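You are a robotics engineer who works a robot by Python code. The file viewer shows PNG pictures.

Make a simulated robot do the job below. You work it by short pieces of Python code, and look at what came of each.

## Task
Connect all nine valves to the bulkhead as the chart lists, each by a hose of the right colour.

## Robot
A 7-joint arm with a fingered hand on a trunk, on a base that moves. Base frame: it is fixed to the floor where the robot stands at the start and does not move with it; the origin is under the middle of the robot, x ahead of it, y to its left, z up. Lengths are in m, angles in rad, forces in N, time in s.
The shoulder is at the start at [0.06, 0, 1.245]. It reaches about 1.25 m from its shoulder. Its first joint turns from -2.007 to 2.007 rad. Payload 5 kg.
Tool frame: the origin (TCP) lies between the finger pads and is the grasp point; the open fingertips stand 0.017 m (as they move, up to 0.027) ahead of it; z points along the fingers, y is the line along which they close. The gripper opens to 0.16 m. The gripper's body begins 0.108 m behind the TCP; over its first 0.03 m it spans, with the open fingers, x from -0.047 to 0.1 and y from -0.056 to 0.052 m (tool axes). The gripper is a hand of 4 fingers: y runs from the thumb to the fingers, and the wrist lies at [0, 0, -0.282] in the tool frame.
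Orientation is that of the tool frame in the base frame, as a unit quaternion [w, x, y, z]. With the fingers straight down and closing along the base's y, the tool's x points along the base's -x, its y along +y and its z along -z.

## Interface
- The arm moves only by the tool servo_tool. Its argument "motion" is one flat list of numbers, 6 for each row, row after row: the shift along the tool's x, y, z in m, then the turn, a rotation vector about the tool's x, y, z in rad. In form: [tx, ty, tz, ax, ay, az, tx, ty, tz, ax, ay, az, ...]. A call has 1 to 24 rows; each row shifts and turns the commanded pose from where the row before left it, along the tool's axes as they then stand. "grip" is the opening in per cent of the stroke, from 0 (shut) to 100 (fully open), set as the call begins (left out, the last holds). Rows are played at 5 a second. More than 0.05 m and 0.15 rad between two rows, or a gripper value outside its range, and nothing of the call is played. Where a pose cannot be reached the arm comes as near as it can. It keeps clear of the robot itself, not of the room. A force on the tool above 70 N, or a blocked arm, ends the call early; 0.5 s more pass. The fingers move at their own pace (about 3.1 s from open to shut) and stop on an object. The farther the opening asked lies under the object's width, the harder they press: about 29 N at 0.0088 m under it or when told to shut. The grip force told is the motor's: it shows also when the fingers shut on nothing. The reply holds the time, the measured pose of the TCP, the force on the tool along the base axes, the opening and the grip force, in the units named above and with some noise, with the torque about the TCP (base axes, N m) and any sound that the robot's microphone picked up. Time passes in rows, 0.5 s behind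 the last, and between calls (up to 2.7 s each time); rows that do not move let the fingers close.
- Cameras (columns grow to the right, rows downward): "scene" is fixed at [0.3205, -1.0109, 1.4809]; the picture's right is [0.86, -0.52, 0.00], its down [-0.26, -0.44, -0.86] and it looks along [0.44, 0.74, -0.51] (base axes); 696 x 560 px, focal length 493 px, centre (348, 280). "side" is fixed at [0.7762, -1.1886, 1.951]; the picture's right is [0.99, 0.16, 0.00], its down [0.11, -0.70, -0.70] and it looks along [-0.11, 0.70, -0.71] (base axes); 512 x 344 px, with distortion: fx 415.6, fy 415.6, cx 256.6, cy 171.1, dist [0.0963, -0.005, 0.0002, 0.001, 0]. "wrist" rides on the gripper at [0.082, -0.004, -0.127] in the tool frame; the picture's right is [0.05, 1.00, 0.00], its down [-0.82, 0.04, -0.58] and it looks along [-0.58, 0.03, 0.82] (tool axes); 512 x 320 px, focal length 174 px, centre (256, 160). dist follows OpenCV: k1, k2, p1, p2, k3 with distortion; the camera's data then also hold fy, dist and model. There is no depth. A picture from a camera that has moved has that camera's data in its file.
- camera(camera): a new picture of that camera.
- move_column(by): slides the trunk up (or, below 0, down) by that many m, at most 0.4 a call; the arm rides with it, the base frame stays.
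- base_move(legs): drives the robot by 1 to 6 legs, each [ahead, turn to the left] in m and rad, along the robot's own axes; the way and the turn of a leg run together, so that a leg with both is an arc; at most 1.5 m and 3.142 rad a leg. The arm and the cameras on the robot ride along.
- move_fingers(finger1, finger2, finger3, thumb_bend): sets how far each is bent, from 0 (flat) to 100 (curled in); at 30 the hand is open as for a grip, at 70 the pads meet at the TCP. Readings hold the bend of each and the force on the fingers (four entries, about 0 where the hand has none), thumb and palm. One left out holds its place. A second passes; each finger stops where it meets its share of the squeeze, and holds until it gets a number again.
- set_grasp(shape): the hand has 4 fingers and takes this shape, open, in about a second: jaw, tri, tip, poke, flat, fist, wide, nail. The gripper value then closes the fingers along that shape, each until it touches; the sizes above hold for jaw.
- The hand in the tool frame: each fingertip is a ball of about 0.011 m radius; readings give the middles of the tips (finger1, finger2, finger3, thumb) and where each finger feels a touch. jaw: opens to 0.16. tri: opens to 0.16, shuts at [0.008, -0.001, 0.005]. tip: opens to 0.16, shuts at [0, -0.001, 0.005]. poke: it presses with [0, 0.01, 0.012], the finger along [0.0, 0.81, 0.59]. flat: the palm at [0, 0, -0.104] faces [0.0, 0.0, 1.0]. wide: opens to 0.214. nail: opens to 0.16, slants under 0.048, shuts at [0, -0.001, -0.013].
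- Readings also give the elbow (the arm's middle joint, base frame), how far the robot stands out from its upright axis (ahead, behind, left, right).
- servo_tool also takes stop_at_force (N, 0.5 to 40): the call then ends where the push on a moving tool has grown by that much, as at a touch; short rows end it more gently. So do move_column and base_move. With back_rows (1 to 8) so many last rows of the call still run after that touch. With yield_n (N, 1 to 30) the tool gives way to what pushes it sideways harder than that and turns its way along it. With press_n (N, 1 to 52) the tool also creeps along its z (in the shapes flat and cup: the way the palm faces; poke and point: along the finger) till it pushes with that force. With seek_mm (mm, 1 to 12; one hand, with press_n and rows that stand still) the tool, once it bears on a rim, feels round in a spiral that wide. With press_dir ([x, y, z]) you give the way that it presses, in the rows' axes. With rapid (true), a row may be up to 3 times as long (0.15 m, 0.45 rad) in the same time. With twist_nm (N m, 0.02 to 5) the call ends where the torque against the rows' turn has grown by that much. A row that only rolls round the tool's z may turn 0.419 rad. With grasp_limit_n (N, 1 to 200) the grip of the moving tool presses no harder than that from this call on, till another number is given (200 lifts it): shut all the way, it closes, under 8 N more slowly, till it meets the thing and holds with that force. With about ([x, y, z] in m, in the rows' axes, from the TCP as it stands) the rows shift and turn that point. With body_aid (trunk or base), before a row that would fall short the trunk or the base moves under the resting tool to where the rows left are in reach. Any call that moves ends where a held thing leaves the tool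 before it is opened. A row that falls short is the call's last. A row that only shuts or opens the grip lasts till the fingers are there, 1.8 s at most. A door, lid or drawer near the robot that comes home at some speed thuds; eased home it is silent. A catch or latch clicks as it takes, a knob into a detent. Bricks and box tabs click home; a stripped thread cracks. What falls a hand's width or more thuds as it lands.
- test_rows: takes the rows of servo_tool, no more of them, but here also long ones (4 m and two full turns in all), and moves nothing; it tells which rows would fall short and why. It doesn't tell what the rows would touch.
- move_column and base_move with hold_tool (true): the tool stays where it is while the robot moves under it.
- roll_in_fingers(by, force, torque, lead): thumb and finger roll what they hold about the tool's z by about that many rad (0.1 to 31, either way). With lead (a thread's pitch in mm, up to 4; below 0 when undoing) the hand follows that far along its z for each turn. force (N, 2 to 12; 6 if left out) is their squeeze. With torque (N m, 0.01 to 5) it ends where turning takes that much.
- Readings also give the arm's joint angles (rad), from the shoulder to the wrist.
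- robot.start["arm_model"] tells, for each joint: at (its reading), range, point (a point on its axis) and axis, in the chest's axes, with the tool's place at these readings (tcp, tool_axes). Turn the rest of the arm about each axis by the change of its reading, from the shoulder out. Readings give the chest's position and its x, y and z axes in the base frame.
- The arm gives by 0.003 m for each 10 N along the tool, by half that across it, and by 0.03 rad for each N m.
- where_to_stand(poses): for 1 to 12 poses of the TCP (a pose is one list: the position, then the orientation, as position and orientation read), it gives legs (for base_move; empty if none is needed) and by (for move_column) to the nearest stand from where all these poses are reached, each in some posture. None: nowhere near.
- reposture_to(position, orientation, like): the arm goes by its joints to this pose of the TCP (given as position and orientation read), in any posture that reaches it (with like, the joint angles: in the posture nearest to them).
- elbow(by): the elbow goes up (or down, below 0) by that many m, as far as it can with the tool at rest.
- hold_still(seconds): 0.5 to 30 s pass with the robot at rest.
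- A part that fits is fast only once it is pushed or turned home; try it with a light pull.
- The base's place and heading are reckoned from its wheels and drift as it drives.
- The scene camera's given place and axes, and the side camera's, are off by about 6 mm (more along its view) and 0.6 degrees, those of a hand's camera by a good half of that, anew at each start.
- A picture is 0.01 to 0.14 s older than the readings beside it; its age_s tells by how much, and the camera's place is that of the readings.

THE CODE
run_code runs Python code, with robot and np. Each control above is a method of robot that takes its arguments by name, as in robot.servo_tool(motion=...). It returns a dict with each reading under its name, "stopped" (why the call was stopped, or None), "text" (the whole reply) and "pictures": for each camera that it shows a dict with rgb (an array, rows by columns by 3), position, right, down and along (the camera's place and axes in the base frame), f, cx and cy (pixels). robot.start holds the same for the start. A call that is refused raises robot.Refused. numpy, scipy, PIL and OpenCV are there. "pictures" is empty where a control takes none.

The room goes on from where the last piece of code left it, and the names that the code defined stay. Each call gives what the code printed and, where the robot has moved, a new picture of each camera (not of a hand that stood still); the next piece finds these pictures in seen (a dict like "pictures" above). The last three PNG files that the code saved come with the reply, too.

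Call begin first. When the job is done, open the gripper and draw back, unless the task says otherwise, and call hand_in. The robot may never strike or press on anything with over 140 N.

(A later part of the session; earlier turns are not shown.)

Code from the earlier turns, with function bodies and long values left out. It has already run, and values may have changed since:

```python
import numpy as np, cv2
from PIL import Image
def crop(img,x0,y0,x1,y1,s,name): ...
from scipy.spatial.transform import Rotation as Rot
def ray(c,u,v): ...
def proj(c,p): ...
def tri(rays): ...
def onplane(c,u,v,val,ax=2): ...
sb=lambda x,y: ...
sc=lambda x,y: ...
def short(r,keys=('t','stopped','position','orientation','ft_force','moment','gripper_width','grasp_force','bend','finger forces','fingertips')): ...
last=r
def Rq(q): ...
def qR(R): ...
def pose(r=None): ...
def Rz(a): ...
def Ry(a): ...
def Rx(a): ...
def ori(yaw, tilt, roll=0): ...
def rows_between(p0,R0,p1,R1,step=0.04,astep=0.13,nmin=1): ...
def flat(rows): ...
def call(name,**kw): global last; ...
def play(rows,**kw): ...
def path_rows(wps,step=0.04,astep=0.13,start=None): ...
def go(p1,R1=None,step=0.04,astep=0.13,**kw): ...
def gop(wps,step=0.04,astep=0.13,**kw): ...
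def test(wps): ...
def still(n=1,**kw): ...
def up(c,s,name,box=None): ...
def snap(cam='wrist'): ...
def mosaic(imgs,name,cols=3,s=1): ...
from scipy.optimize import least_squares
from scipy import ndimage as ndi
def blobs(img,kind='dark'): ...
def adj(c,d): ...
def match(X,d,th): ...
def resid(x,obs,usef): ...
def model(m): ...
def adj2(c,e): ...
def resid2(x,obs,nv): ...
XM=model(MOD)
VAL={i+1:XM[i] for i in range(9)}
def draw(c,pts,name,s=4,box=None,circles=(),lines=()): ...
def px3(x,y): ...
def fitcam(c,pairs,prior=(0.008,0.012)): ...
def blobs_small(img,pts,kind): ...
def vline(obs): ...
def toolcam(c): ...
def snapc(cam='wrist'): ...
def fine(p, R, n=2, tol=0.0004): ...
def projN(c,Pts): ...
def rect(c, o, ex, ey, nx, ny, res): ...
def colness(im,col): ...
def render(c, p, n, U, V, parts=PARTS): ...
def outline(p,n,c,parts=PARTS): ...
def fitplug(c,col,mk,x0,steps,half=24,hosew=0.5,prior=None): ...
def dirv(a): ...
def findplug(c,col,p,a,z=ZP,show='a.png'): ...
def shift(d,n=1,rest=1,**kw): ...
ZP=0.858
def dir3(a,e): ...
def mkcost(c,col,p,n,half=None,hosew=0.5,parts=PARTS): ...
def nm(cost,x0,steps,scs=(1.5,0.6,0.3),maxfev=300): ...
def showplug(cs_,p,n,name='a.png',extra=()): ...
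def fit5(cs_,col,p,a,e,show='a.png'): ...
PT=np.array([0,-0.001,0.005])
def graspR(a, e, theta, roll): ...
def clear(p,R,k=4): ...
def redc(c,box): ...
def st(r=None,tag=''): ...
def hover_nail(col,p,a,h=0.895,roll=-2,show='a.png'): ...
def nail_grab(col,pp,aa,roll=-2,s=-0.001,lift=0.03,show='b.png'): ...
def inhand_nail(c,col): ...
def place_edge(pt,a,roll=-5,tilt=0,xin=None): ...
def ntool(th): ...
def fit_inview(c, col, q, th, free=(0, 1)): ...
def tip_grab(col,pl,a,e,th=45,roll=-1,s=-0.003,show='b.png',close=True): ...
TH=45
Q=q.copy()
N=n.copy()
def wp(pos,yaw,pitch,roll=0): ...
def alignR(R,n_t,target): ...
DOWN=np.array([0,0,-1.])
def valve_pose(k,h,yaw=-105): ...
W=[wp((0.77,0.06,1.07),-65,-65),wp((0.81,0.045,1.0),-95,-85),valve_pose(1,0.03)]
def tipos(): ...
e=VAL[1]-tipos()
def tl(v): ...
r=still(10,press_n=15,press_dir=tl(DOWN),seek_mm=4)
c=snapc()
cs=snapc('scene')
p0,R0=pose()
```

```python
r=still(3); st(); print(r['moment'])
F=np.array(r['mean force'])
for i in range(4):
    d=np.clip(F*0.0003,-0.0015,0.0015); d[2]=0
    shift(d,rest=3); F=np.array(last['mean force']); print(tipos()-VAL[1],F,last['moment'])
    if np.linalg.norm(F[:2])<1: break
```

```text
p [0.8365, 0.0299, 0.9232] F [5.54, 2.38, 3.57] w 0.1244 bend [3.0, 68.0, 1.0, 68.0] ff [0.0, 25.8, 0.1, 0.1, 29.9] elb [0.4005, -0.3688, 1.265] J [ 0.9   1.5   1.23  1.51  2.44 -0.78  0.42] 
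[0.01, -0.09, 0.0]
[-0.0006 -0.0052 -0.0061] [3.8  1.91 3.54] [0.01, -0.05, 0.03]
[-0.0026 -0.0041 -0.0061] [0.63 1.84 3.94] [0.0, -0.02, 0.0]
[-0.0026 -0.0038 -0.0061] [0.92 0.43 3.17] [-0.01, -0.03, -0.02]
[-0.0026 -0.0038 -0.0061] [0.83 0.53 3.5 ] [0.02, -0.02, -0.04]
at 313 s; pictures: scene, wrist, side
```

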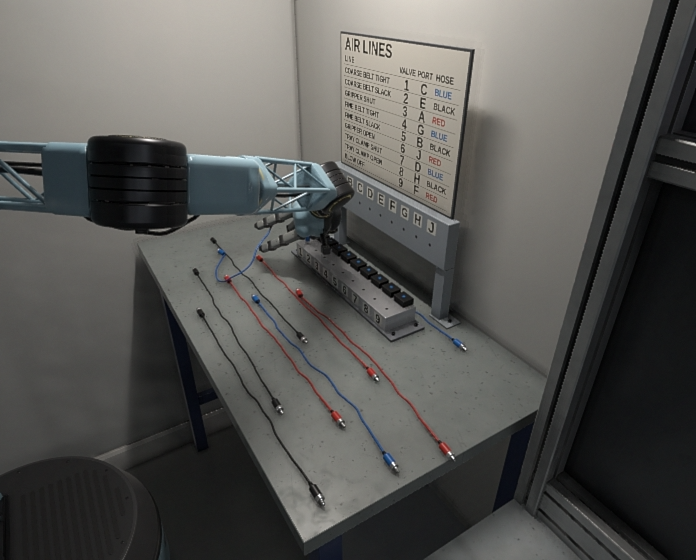

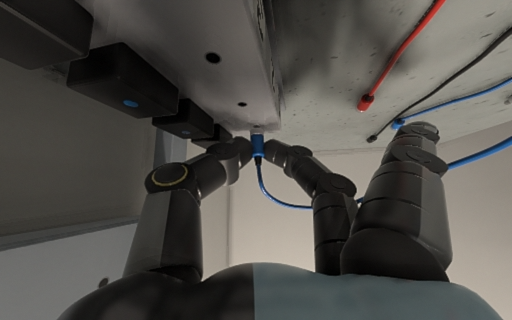

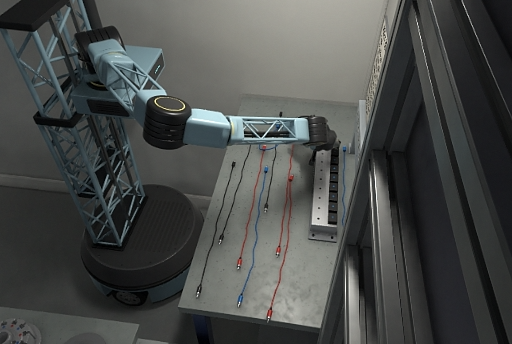

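```python
for f in (8,14,20):
    r=still(6,press_n=f,press_dir=tl(DOWN)); st(); print(tipos()-VAL[1],r['ft_force'],r['moment'],r.get('touch'))
    if 'click' in r['text']: break
print(r['text'])
c=snapc(); cs=snapc('scene'); p0,R0=pose()
draw(c,list(XM),'a.png',10,(200,90,320,190))
draw(cs,[VAL[1]],'b.png',12,(270,205,350,270))
```

```text
p [0.8351, 0.0315, 0.923] F [1.0, 0.43, 6.99] w 0.1241 bend [3.0, 68.0, 1.0, 68.0] ff [0.0, 27.3, 0.0, 0.0, 28.4] elb [0.3966, -0.364, 1.2669] J [ 0.9   1.5   1.23  1.5   2.44 -0.79  0.42] 
[-0.0025 -0.0036 -0.0063] [0.7, 0.4, 7.0] [0.04, -0.05, 0.01] [None, [-0.0003, 0.0079, 0.0046], None, [0.0001, -0.0047, 0.004]]
 p [0.8361, 0.0317, 0.9226] F [1.2, 0.46, 12.1] w 0.1241 bend [3.0, 68.0, 1.0, 68.0] ff [0.0, 28.1, 0.0, 0.1, 29.0] elb [0.4031, -0.364, 1.2656] J [ 0.9   1.5   1.24  1.5   2.44 -0.79  0.42] 
[-0.0014 -0.0034 -0.0067] [1.7, 0.3, 13.8] [0.08, -0.05, 0.01] [None, [0.0001, 0.008, 0.004], None, [0.0002, -0.0049, 0.0034]]
 p [0.8368, 0.0308, 0.9222] F [0.53, 0.19, 18.12] w 0.124 bend [3.0, 68.0, 1.0, 68.0] ff [0.0, 29.4, 0.0, 0.1, 30.0] elb [0.4027, -0.3636, 1.2656] J [ 0.9   1.5   1.24  1.5   2.44 -0.79  0.42] 
[-0.0008 -0.0042 -0.0071] [0.5, 0.2, 19.2] [0.05, 0.02, -0.03] [None, [0.0003, 0.0078, 0.0041], None, [-0.0006, -0.0053, 0.0035]]
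t: 317.1
position: [0.8368, 0.0308, 0.9222]
orientation: [0.29, -0.556, 0.737, 0.249]
ft_force: [0.5, 0.2, 19.2]
mean force: [0.53, 0.19, 18.12]
moment: [0.05, 0.02, -0.03]
gripper_width: 0.124
grasp_force: 29.8
shape: fingers
bend: [3.0, 68.0, 1.0, 68.0]
finger forces: [0.0, 29.4, 0.0, 0.1, 30.0, 0.0]
fingertips: [[0.03, 0.1215, -0.0114], [0.0, 0.0144, 0.0053], [-0.03, 0.1249, -0.015], [0.0006, -0.0141, 0.0029]]
touch: [-, [0.0003, 0.0078, 0.0041], -, [-0.0006, -0.0053, 0.0035]]
joint angles: [0.897, 1.503, 1.236, 1.497, 2.443, -0.791, 0.419]
elbow: [0.4027, -0.3636, 1.2656]
joints allow a turn about the tool's z of: [2.793, -2.967]
trunk travel left (down, up): [-0.6, 0.39]
robot x, y, heading: [-0.0006, -0.0038, -0.002]
stands out: [0.904, 0.31, 0.35, 0.455]
chest position: [-0.0014, -0.0013, 1.2439]
chest axes: [[1.0, 0.0, 0.0009], [0.0, 1.0, 0.0001], [-0.0009, -0.0001, 1.0]]
at 317 s; pictures: scene, wrist, side, a.png, b.png
```

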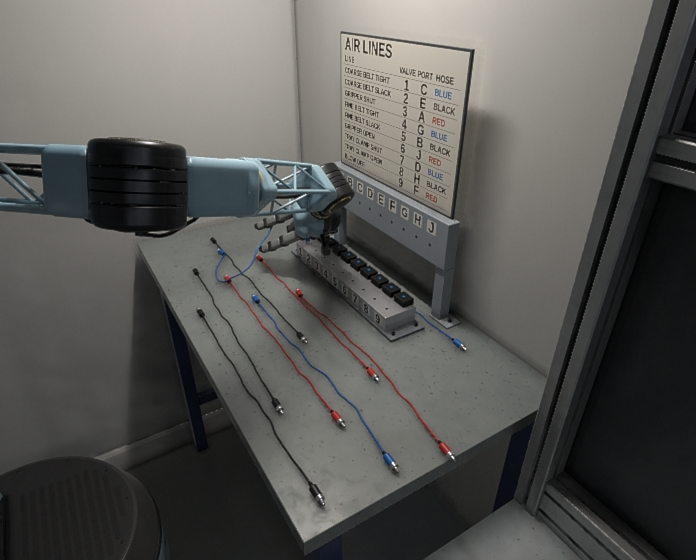

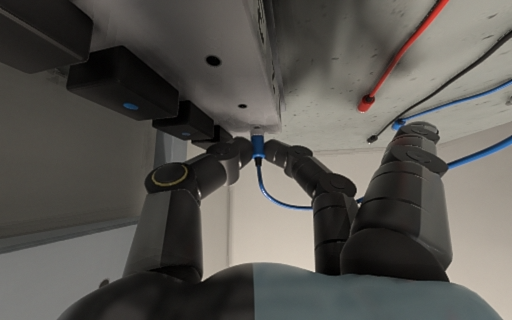

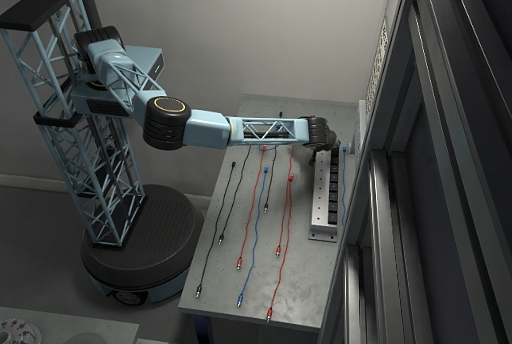

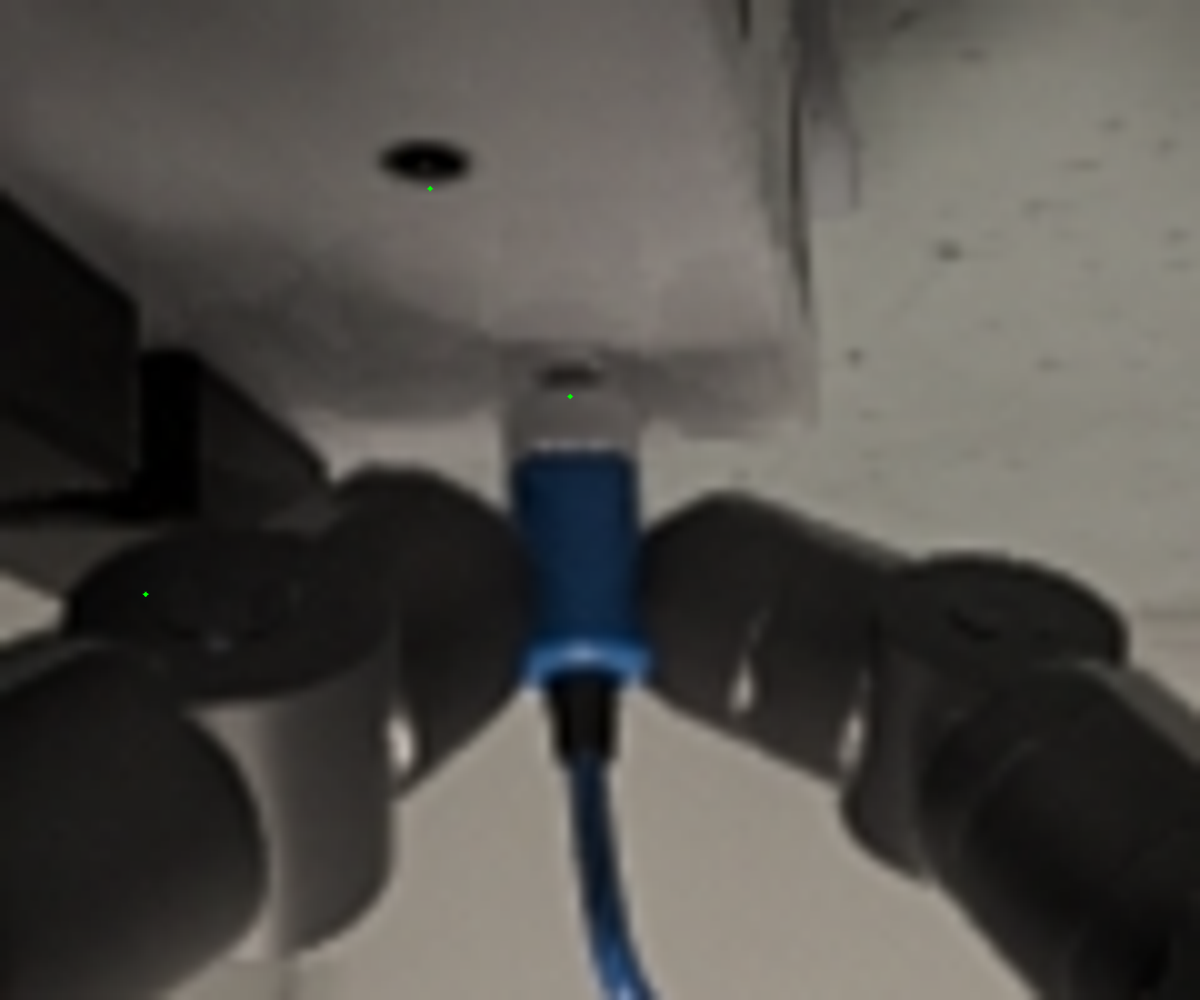

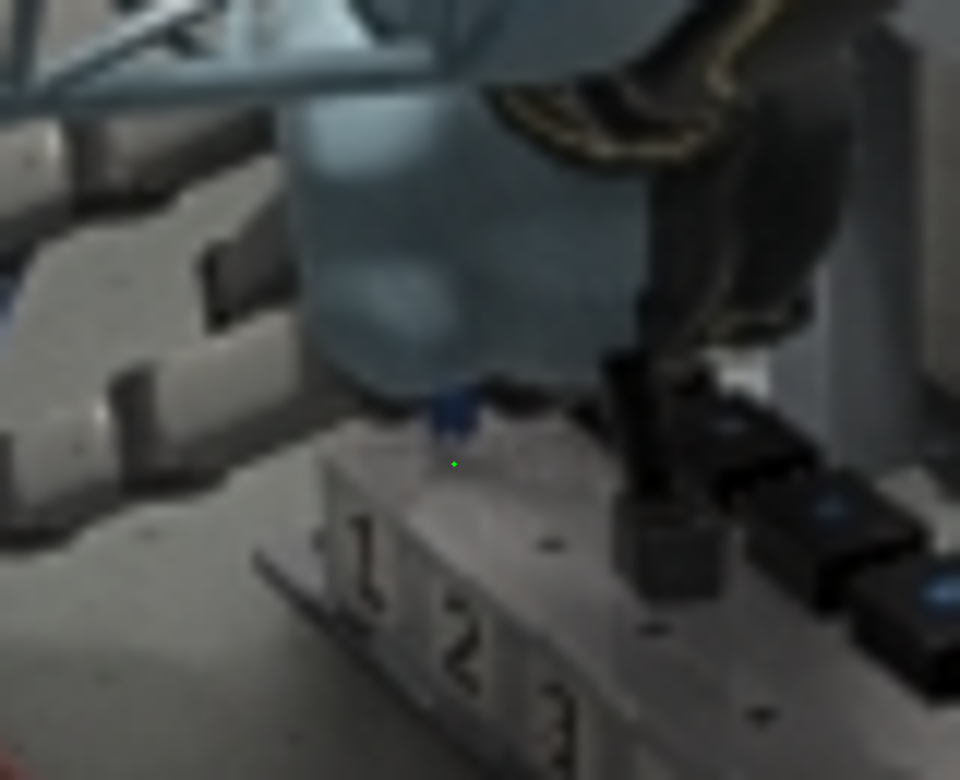

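```python
def centroid(c,p,kind,rad=0.0035):
    # centroid of the dark hole or blue dot predicted at p; None if not clean
    if (p-c['position'])@c['along']<0.02: return None
    u=projN(c,p); h=int(np.ceil(c['f']*rad/((p-c['position'])@c['along'])*1.25))+4
    for it in range(2):
        iu,iv=int(round(u[0])),int(round(u[1]))
        if iu-h<0 or iv-h<0 or iu+h>=512 or iv+h>=320: return None
        W=c['rgb'][iv-h:iv+h+1,iu-h:iu+h+1].astype(float)
        if kind=='dark':
            g=W.mean(2); bg=np.median(g); d=(bg-g)/max(bg,1)
            if bg<40 or d.max()<0.4: return None
        else:
            d=(W[...,2]-W[...,0]); d=d-np.median(d)
            if d.max()<25: return None
            d=d/d.max()
        lab,n_=ndi.label(d>0.45*d.max()); yy,xx=np.mgrid[-h:h+1,-h:h+1]
        k=min(range(1,n_+1),key=lambda k:np.hypot(xx[lab==k].mean(),yy[lab==k].mean())); m=lab==k
        if m[0].any() or m[-1].any() or m[:,0].any() or m[:,-1].any():
            if it==1: return None
        if kind=='dark' and m.sum()>2.2*np.pi*(c['f']*rad/((p-c['position'])@c['along']))**2: return None
        m=ndi.binary_dilation(m); w=np.clip(d-0.15*d.max(),0,None)*m
        u=np.array([iu+(w*xx).sum()/w.sum(),iv+(w*yy).sum()/w.sum()])
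    return u
def locate(c,skip=(),verbose=True):
    # true-minus-read pose error of the hand, from the visible ports
    ob=[]
    for j in range(27):
        if j in skip: continue
        u=centroid(c,XM[j],'dark' if j<18 else 'blue')
        if u is not None and np.linalg.norm(u-projN(c,XM[j]))*np.linalg.norm(XM[j]-c['position'])/c['f']<0.007: ob.append((j,u))
    def mk(e):
        cc=adj2(c,np.r_[0,0,0,e[3:]]); Rr=Rot.from_rotvec(e[3:]).as_matrix()
        cc['position']=c['tcp']+e[:3]+Rr@(c['position']-c['tcp']); cc['tcp']=c['tcp']+e[:3]; cc['Rt']=Rr@c['Rt']; return cc
    f=lambda e:np.concatenate([(projN(mk(e),XM[j])-u)/0.25 for j,u in ob]+[e[:3]/0.002,e[3:]/0.005])
    s=least_squares(f,np.zeros(6),loss='cauchy',f_scale=2,x_scale=0.001)
    res=np.linalg.norm(s.fun[:-6].reshape(-1,2),axis=1)*0.25
    if verbose: print('locate err',s.x,[(j,round(float(x_),1)) for (j,u),x_ in zip(ob,res)])
    return mk(s.x)
cc=locate(c,skip=(0,)); print('pinch',cc['tcp']+cc['Rt']@PT-VAL[1])
r=still(5,press_n=3,press_dir=tl(DOWN)); st()
c=snapc(); cc=locate(c,skip=(0,)); print('pinch',cc['tcp']+cc['Rt']@PT-VAL[1])
cs=snapc('scene'); cd=snapc('side')
draw(cc,list(XM),'a.png',3)
draw(cd,[VAL[1]],'b.png',12,(290,115,360,175))
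```

```text
locate err [ 0.0002  0.0023  0.0008  0.0012 -0.0016  0.0043] [(1, 0.1), (2, 0.1), (20, 0.1)]
pinch [ 0.0014 -0.0024  0.0225]
 p [0.8361, 0.031, 0.9217] F [0.76, 0.3, 7.53] w 0.1242 bend [3.0, 68.0, 1.0, 68.0] ff [0.1, 27.8, 0.0, 0.0, 28.8] elb [0.4012, -0.3636, 1.2673] J [ 0.9   1.5   1.23  1.5   2.44 -0.79  0.42] 
locate err [-0.0009  0.0022  0.0005  0.0007  0.0002  0.003 ] [(1, 0.1), (2, 0.1), (20, 0.0)]
pinch [-0.0004 -0.0023  0.0217]
at 318 s; pictures: scene, wrist, side, a.png, b.png
```

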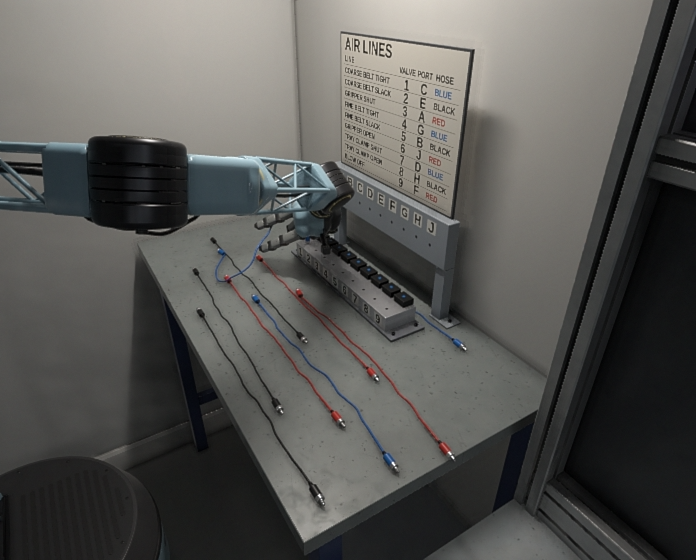

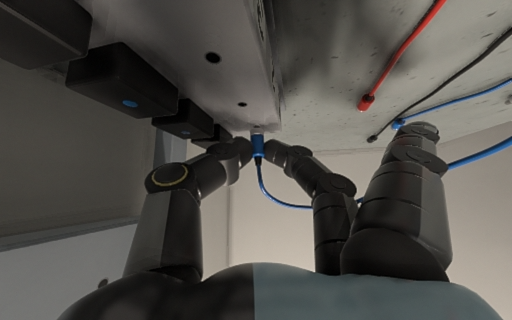

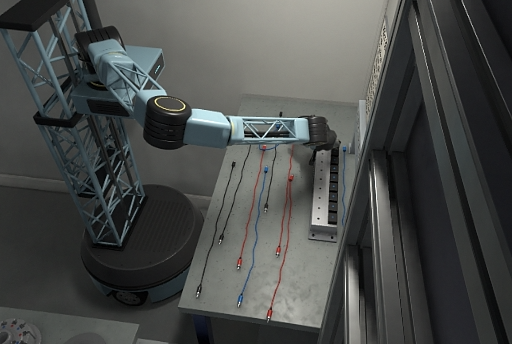

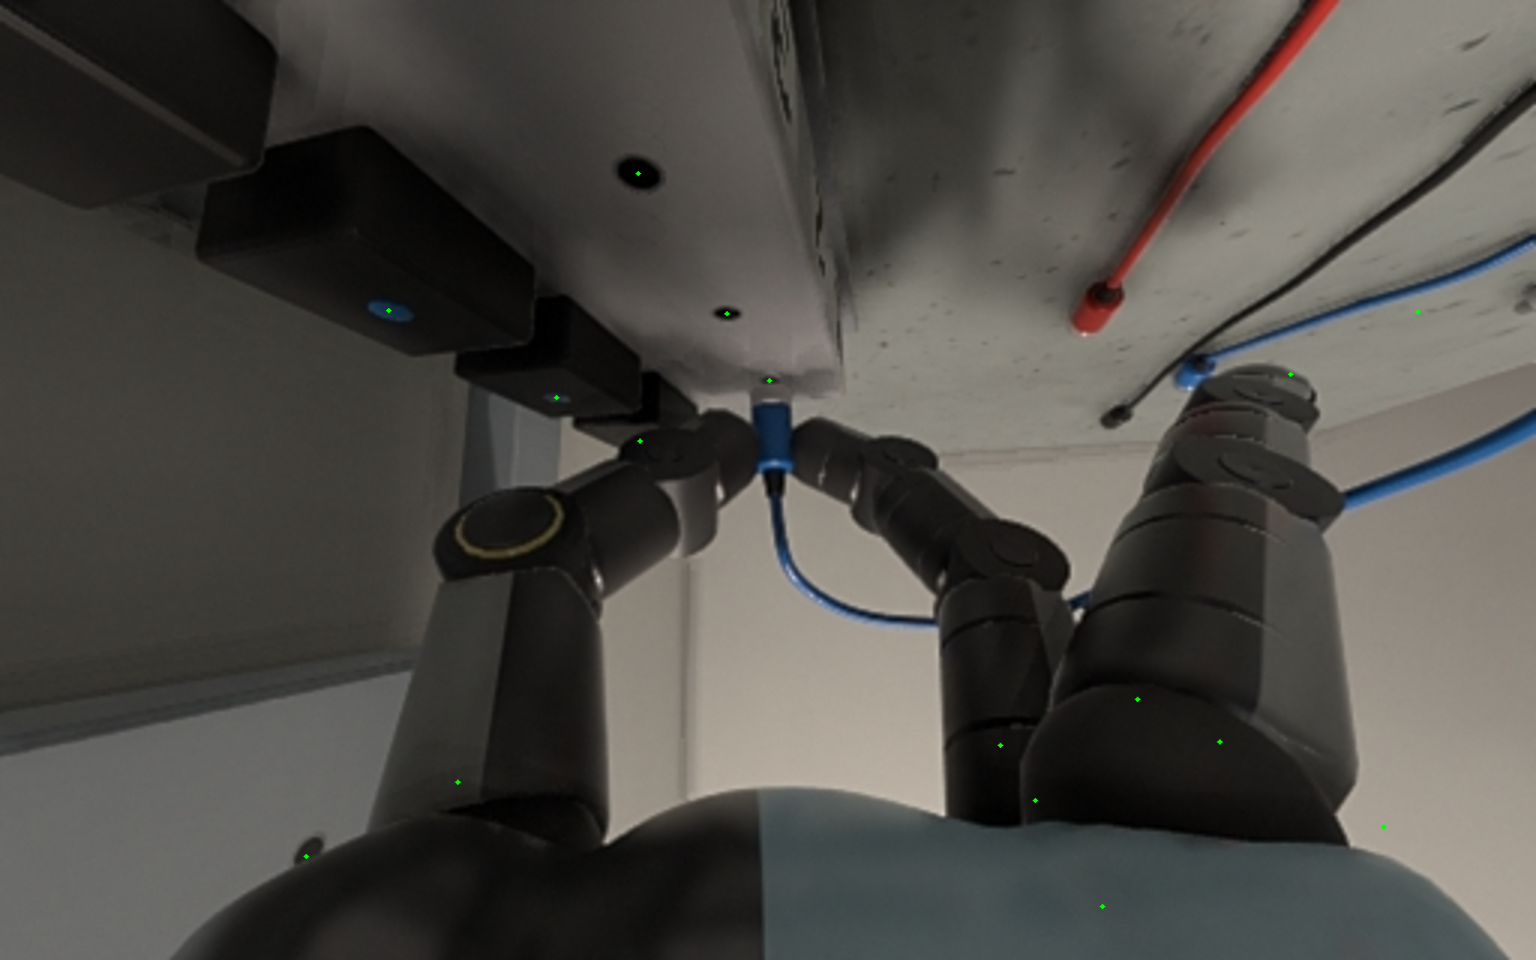

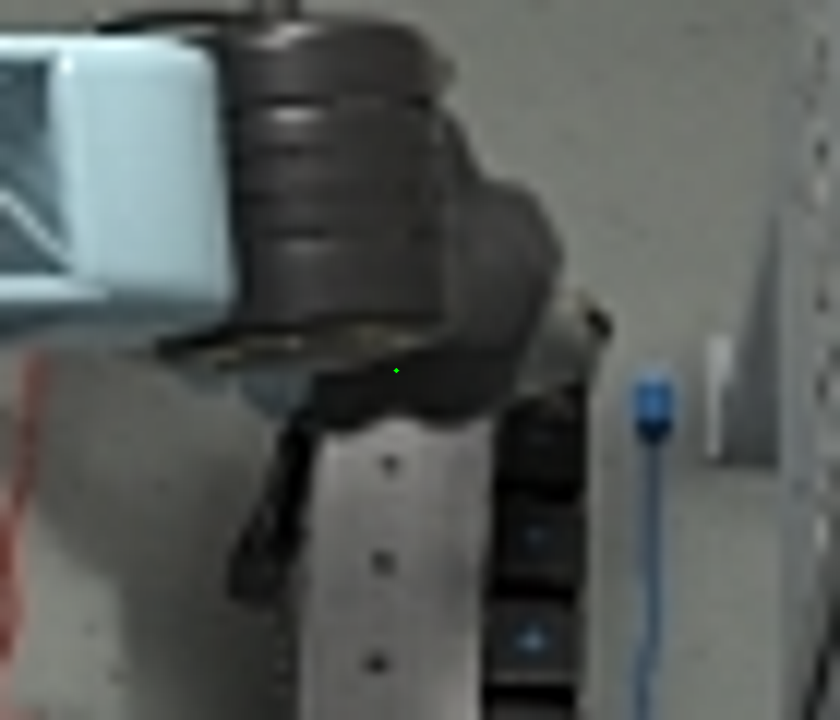

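```python
r=shift([0,0.0015,0.0005],rest=3); st(); print(tipos()-VAL[1],r['moment'])
for f in (15,22,27,32):
    r=still(6,press_n=f,press_dir=tl(DOWN)); st(); print(f,tipos()-VAL[1],r['ft_force'],r['moment'])
    if 'click' in r['text'] or tipos()[2]-VAL[1][2]<-0.0095: break
print(r['text'])
c=snapc(); cc=locate(c,skip=(0,)); print('pinch',cc['tcp']+cc['Rt']@PT-VAL[1])
draw(cc,list(XM[:9]),'a.png',10,(200,90,320,190))
```

```text
p [0.8364, 0.0315, 0.9218] F [0.55, -0.5, 3.06] w 0.1241 bend [3.0, 68.0, 1.0, 68.0] ff [0.1, 28.1, 0.1, 0.0, 28.7] elb [0.4059, -0.3616, 1.2688] J [ 0.89  1.5   1.23  1.5   2.44 -0.79  0.43] 
[-0.0012 -0.0037 -0.0075] [-0.03, -0.02, 0.04]
 p [0.8373, 0.0322, 0.921] F [-0.01, -1.01, 11.61] w 0.124 bend [3.0, 68.0, 1.0, 68.0] ff [0.0, 29.1, 0.0, 0.0, 29.3] elb [0.4031, -0.3616, 1.2663] J [ 0.89  1.5   1.23  1.5   2.44 -0.79  0.42] 
15 [-0.0002 -0.003  -0.0083] [0.3, -0.6, 14.3] [-0.02, 0.01, 0.05]
 p [0.8377, 0.0324, 0.917] F [0.73, 0.25, 16.7] w 0.124 bend [3.0, 68.0, 1.0, 68.0] ff [0.0, 29.2, 0.0, 0.0, 30.3] elb [0.4056, -0.3646, 1.261] J [ 0.89  1.51  1.23  1.49  2.44 -0.78  0.42] 
   >> heard: snap
22 [ 0.0002 -0.0026 -0.0123] [1.1, 0.5, 18.3] [0.08, -0.01, -0.01]
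t: 322.0
position: [0.8377, 0.0324, 0.917]
orientation: [0.292, -0.555, 0.738, 0.248]
ft_force: [1.1, 0.5, 18.3]
mean force: [0.73, 0.25, 16.7]
moment: [0.08, -0.01, -0.01]
gripper_width: 0.124
grasp_force: 29.9
shape: fingers
bend: [3.0, 68.0, 1.0, 68.0]
finger forces: [0.0, 29.2, 0.0, 0.0, 30.3, 0.0]
fingertips: [[0.03, 0.1215, -0.0114], [0.0, 0.0144, 0.0053], [-0.03, 0.1249, -0.015], [0.0006, -0.0141, 0.0029]]
touch: [-, [0.0, 0.0083, 0.0038], -, [-0.0004, -0.0047, 0.004]]
joint angles: [0.894, 1.508, 1.232, 1.494, 2.438, -0.785, 0.419]
elbow: [0.4056, -0.3646, 1.261]
joints allow a turn about the tool's z of: [2.793, -2.793]
trunk travel left (down, up): [-0.6, 0.39]
robot x, y, heading: [-0.0006, -0.0038, -0.002]
stands out: [0.904, 0.31, 0.35, 0.454]
chest position: [0.0, -0.0001, 1.2445]
chest axes: [[1.0, 0.0001, 0.001], [-0.0001, 1.0, 0.0001], [-0.001, -0.0001, 1.0]]
heard: snap
locate err [-0.0004  0.0021  0.0007  0.     -0.0013  0.0032] [(1, 0.1), (2, 0.1), (20, 0.1)]
pinch [ 0.0017 -0.001   0.0172]
at 322 s; pictures: scene, wrist, side, a.png
```

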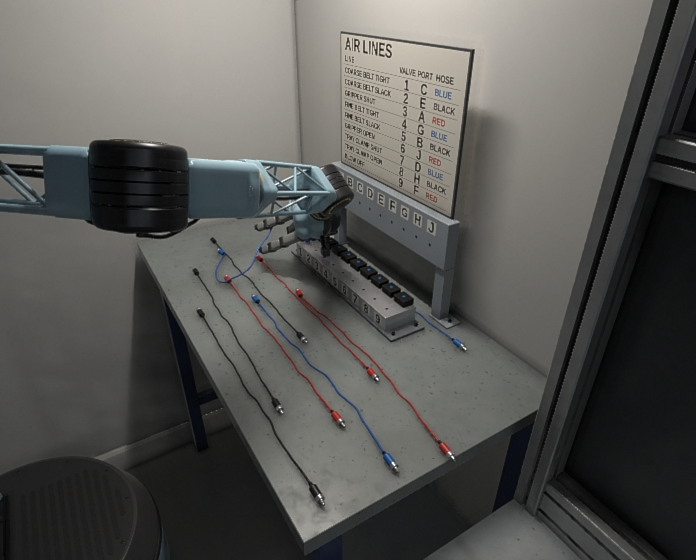

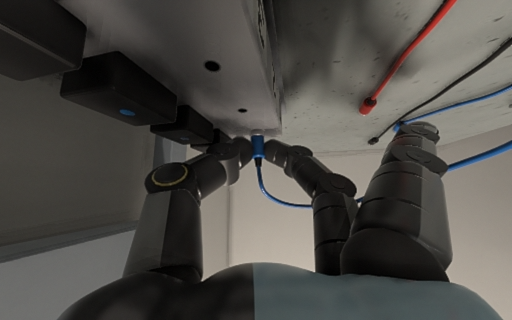

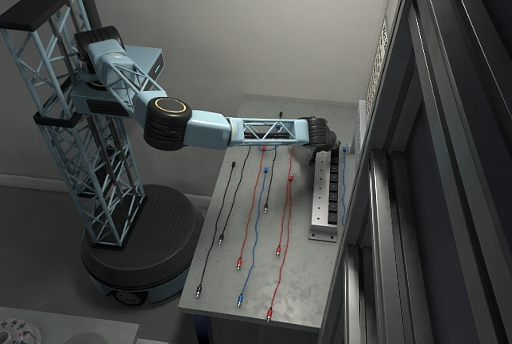

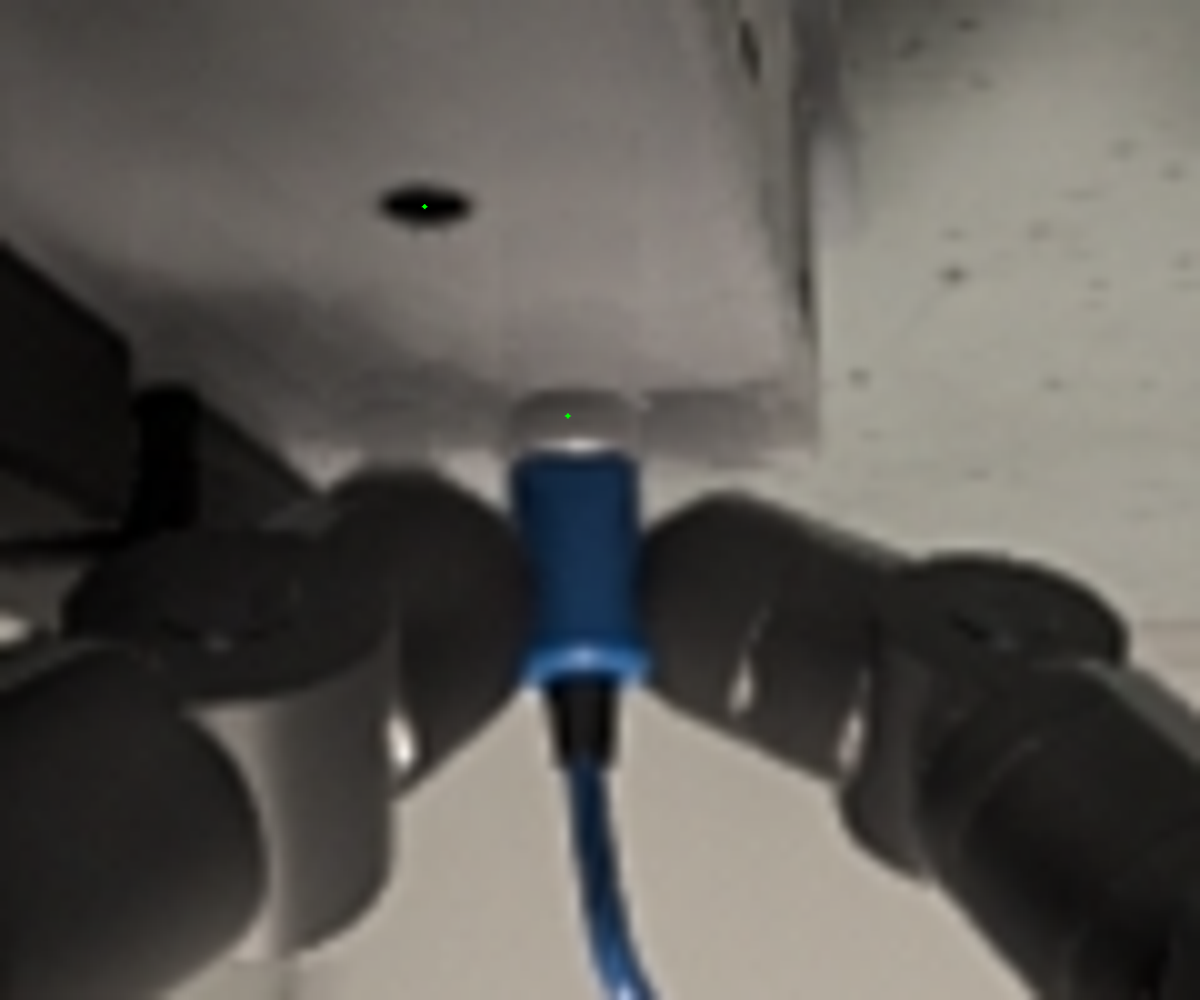

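```python
def unload_and_pull(axis,maxpull=4.0):
    # axis: insertion direction. back off until the force is a light pull; report how far the hand went
    p_start=pose()[0]; out=[]
    for i in range(12):
        F=-np.array(last.get('mean force',last['ft_force']))@axis   # >0: pushing
        if F<-maxpull: break
        shift(-axis*np.clip((F+maxpull+1)*0.00018,0.0004,0.003),rest=3)
        out.append((round(float(-np.array(last['mean force'])@axis),1),round(float((p_start-pose()[0])@axis),4)))
    print('pull test (push N, back m):',out)
    held=out and out[-1][0]<-maxpull+0.5
    shift(axis*0.0008,rest=2); return held
print(unload_and_pull(DOWN)); st()
r=call('move_fingers',finger2=63,thumb_bend=66.5); still(2); st(); print(last['fingertips'],last.get('touch'))
p0,R0=pose()
r=shift(-R0[:,2]*0.012+[0,0,0.006],n=4,rest=0,stop_at_force=4); st()
r=shift(-R0[:,2]*0.06+[-0.01,0,0.02],n=5); st()
c=snapc(); cs=snapc('scene'); up(c,3,'a.png'); up(cs,5,'b.png',(170,150,400,330))
```

```text
pull test (push N, back m): [(13.4, 0.0002), (8.6, 0.0005), (3.8, 0.0022), (-0.4, 0.0026), (-3.0, 0.0027), (-5.9, 0.0017)]
True
 p [0.8379, 0.033, 0.9186] F [-1.11, -0.48, -4.17] w 0.1242 bend [3.0, 68.0, 1.0, 68.0] ff [0.0, 27.5, 0.0, 0.1, 26.8] elb [0.4042, -0.3624, 1.2633] J [ 0.89  1.5   1.23  1.5   2.44 -0.79  0.43] 
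 p [0.8375, 0.0318, 0.9196] F [-0.37, -0.37, 0.7] w 0.1265 bend [3.0, 63.0, 0.0, 70.0] ff [0.1, 0.0, 0.0, 0.1, 0.5] elb [0.4049, -0.3635, 1.2652] J [ 0.89  1.5   1.23  1.5   2.44 -0.79  0.43] 
[[0.03, 0.1215, -0.0114], [-0.0003, 0.0245, 0.0065], [-0.0304, 0.1265, -0.0163], [0.0008, -0.0154, 0.0058]] [None, None, None, [0.0002, -0.0036, 0.0074]]
 p [0.8349, 0.0245, 0.9342] F [0.0, -0.9, -1.1] w 0.1304 bend [3.0, 63.0, 0.0, 67.0] ff [0.0, 0.0, 0.0, 0.0, 0.0] elb [0.4001, -0.3681, 1.2702] J [ 0.91  1.48  1.25  1.51  2.44 -0.8   0.43] 
 p [0.8161, -0.0161, 0.9967] F [0.3, -0.5, -0.6] w 0.1305 bend [4.0, 63.0, 0.0, 66.0] ff [0.1, 0.0, 0.0, 0.0, 0.0] elb [0.363, -0.3913, 1.3092] J [ 1.    1.42  1.3   1.56  2.48 -0.88  0.43]
at 334 s; pictures: scene, wrist, side, a.png, b.png
```

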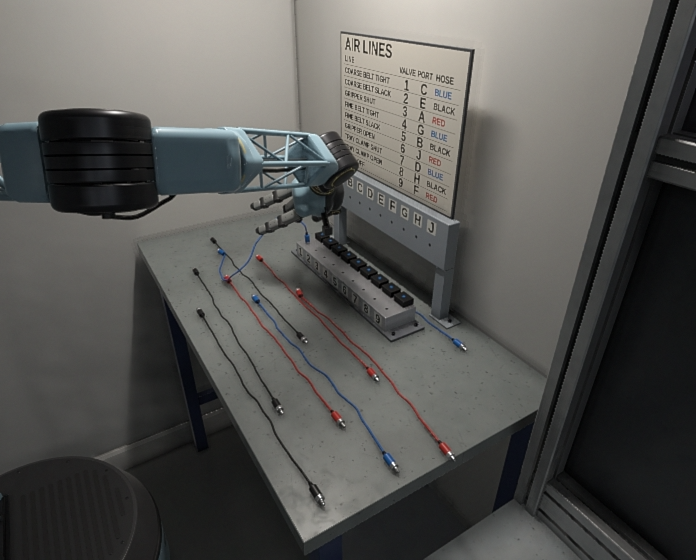

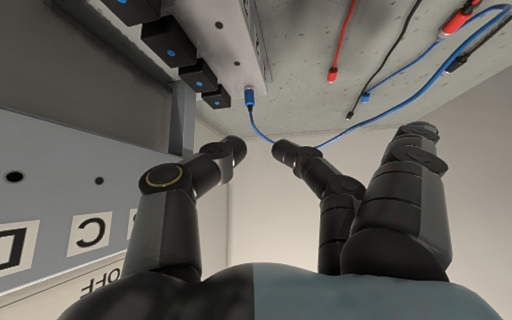

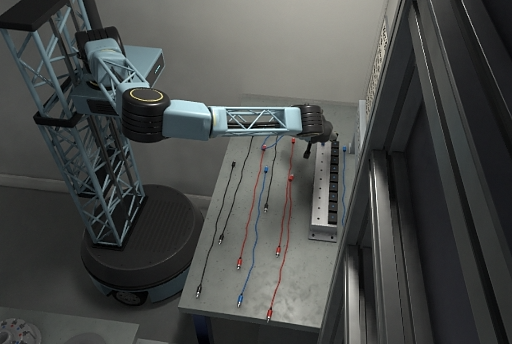

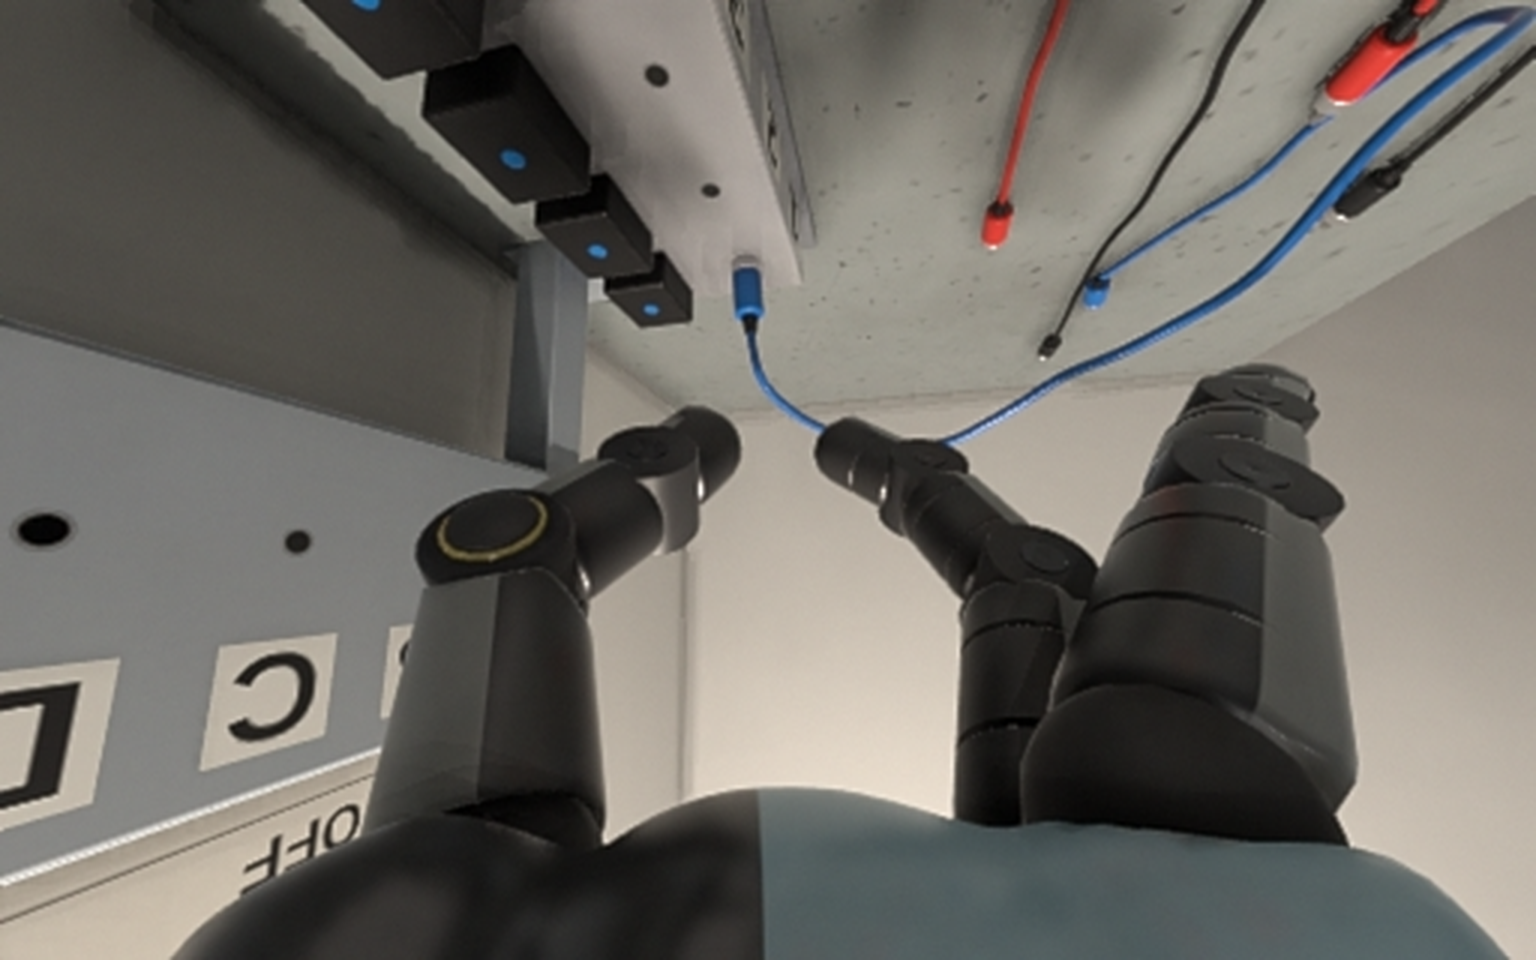

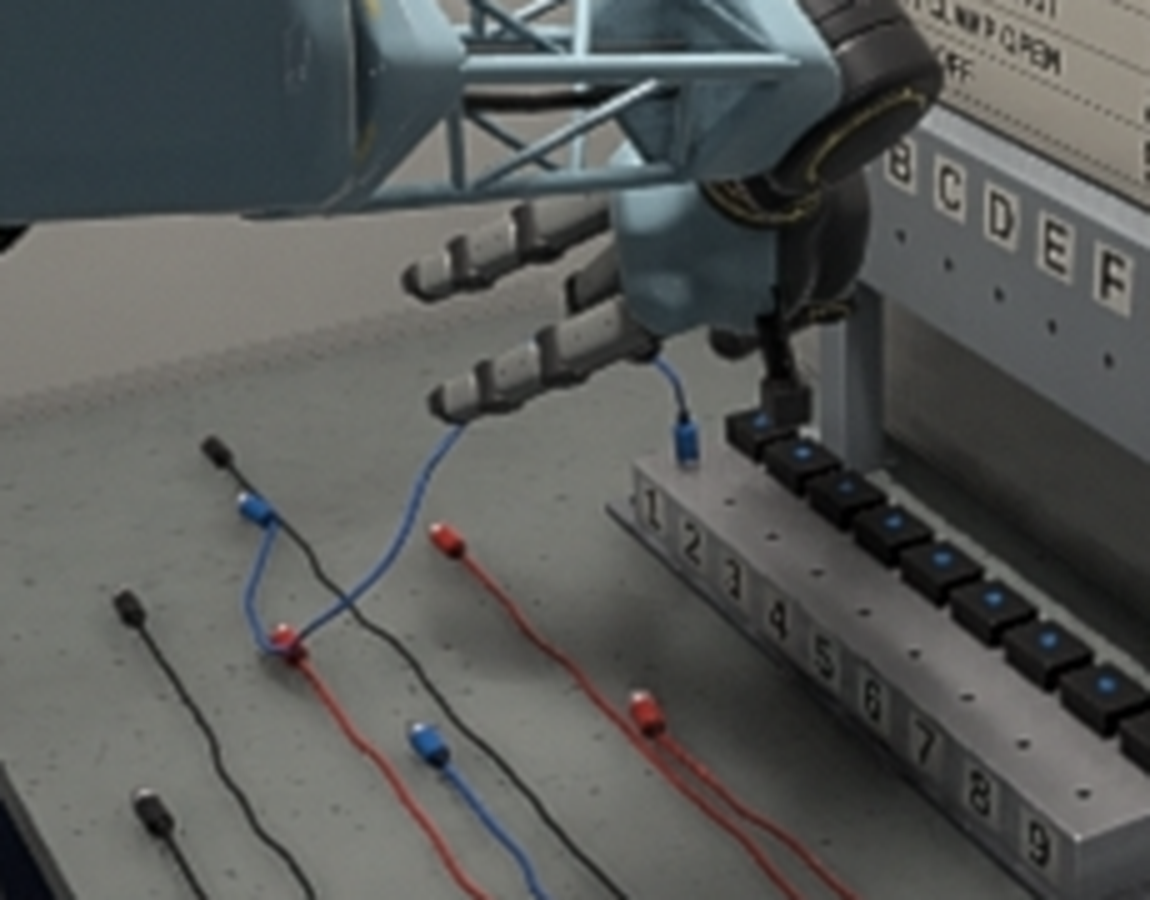

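```python
def topmap(cs_,name='a.png',z=ZP,box=(0.42,1.0,-0.72,0.38),res=0.0008):
    ims=[]
    for c in cs_:
        nx=int((box[3]-box[2])/res); ny=int((box[1]-box[0])/res)
        im,Pts=rect(c,[(box[0]+box[1])/2,(box[2]+box[3])/2,z],[0,-1,0],[-1,0,0],nx,ny,res); im=im.copy()
        for yv in np.arange(np.ceil(box[2]*10)/10,box[3],0.1):
            u=int((box[3]-yv)/res); cv2.line(im,(u,0),(u,12),(255,255,0),1); cv2.putText(im,'%.1f'%yv,(u-14,26),0,0.45,(255,255,0),1)
            for xv in np.arange(np.ceil(box[0]*10)/10,box[1],0.1):
                v=int((box[1]-xv)/res); cv2.drawMarker(im,(u,v),(255,255,0),cv2.MARKER_CROSS,5,1)
        for xv in np.arange(np.ceil(box[0]*10)/10,box[1],0.1):
            v=int((box[1]-xv)/res); cv2.putText(im,'%.1f'%xv,(2,v+4),0,0.45,(255,255,0),1)
        ims.append(im)
    Image.fromarray(np.vstack(ims)).save(name)
r=gop([((0.70,-0.15,1.12),ori(-95,-10)),((0.58,-0.40,1.15),ori(-90,20))],step=0.035)
r=call('set_grasp',shape='nail'); still(8,grip=15); st()
cs=snapc('scene'); cd=snapc('side'); topmap([cs,cd])
```

```text
p [0.5811, -0.4024, 1.1494] F [0.18, -0.03, -0.05] w 0.0245 bend [1.0, 70.0, 1.0, 55.0] ff [0.0, 0.0, 0.0, 0.0, 0.0] elb [0.1649, -0.3241, 1.6116] J [ 1.38  0.71  1.17  1.91  2.   -1.13  0.3 ]
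at 342 s; pictures: scene, wrist, side, a.png
```

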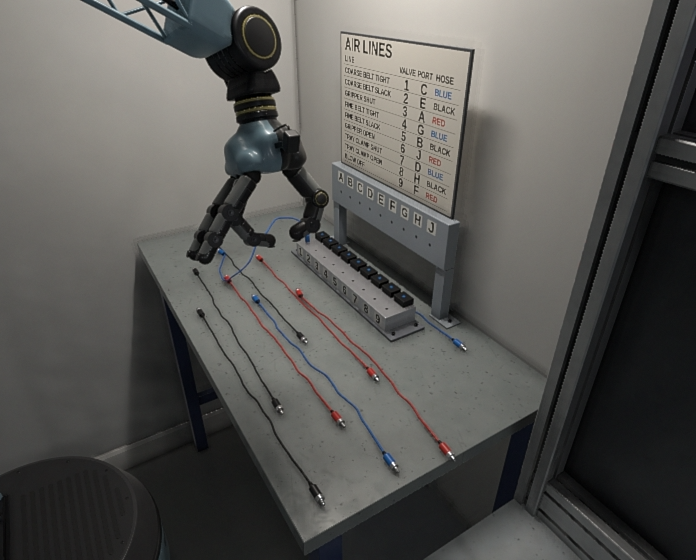

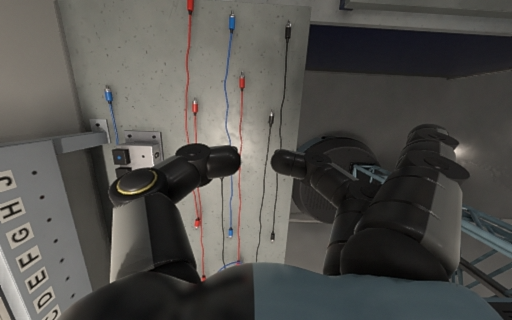

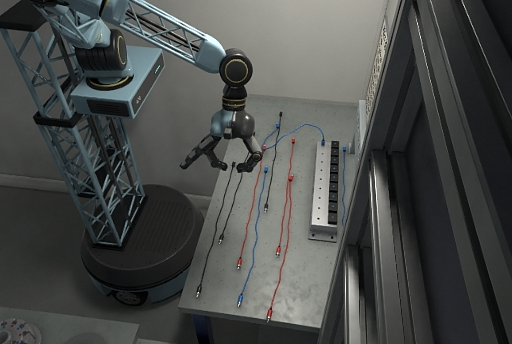

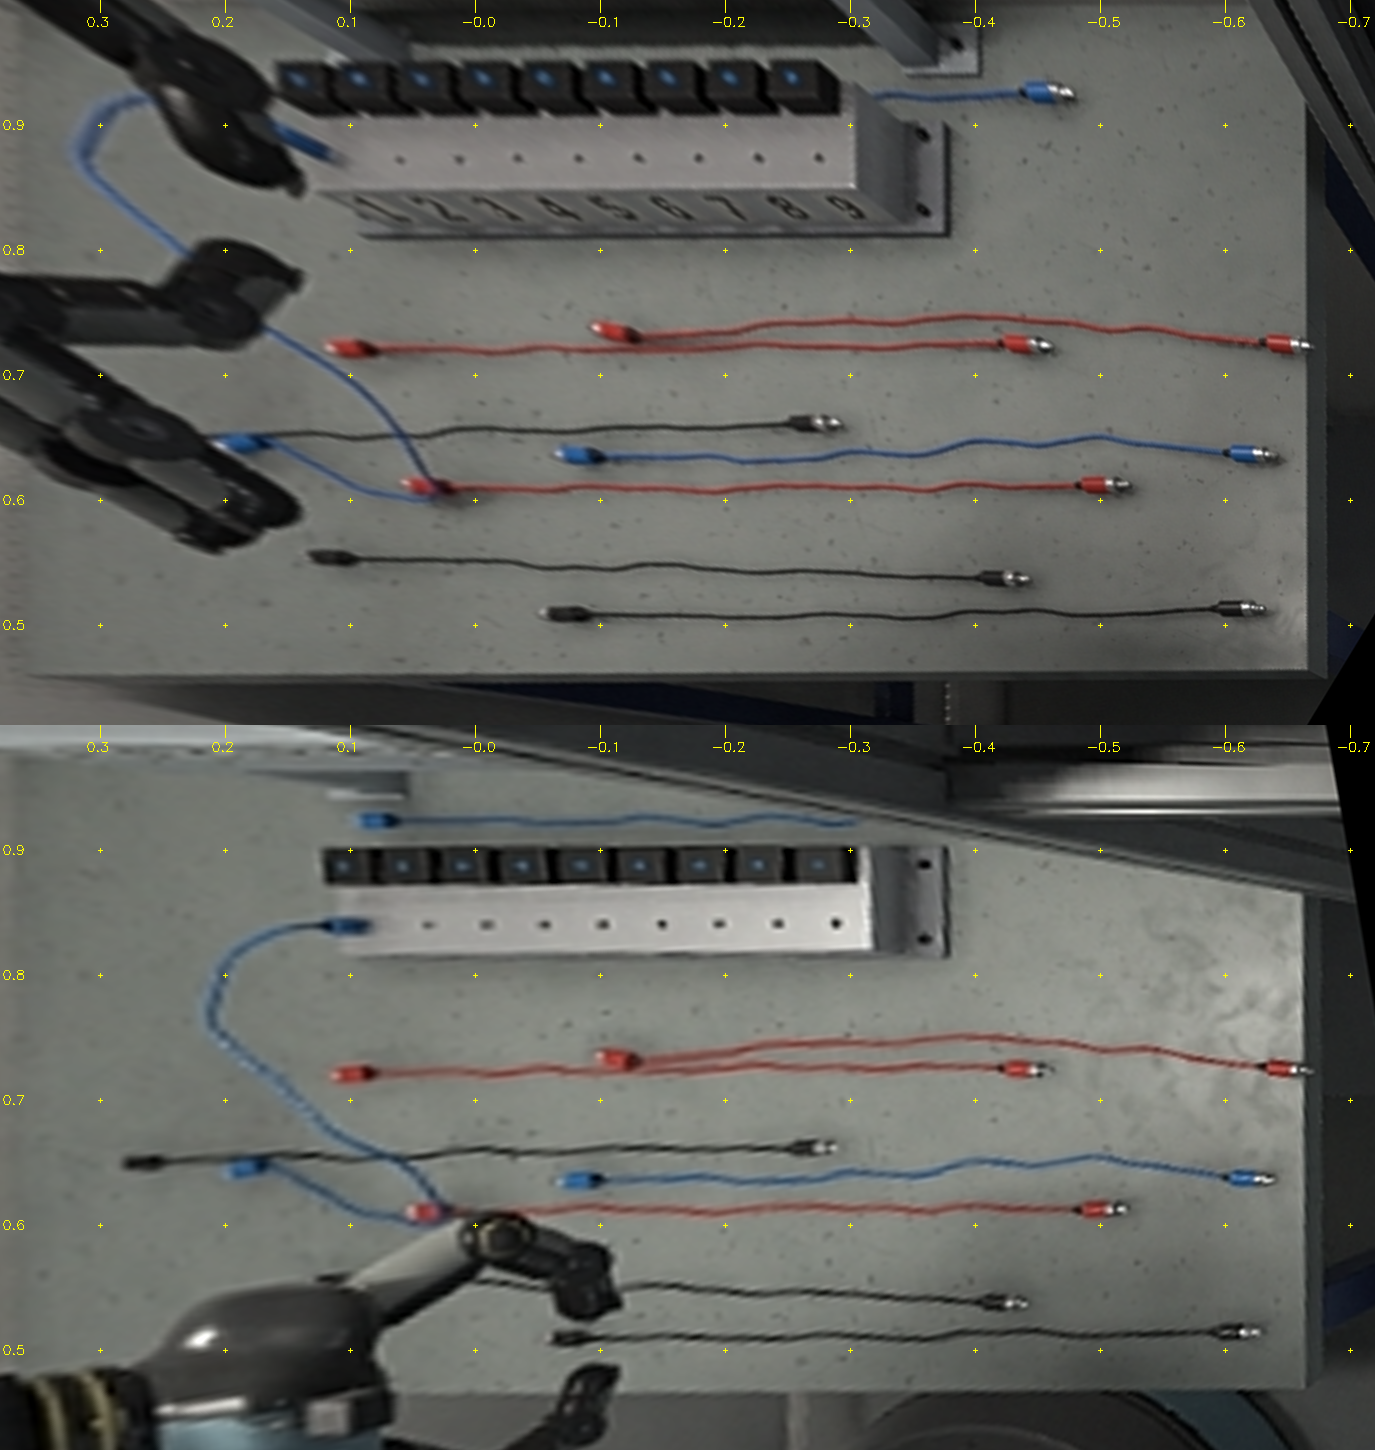

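```python
go((0.66,-0.27,1.0),ori(-90,0,-2))
pp,aa=hover_nail('k',[0.6615,-0.2637],-90)
```

```text
plug [ 0.6593 -0.2689  0.858 ] -91.94343155836572 -235.10518549852804
at 346 s; pictures: scene, wrist, side, a.png
```

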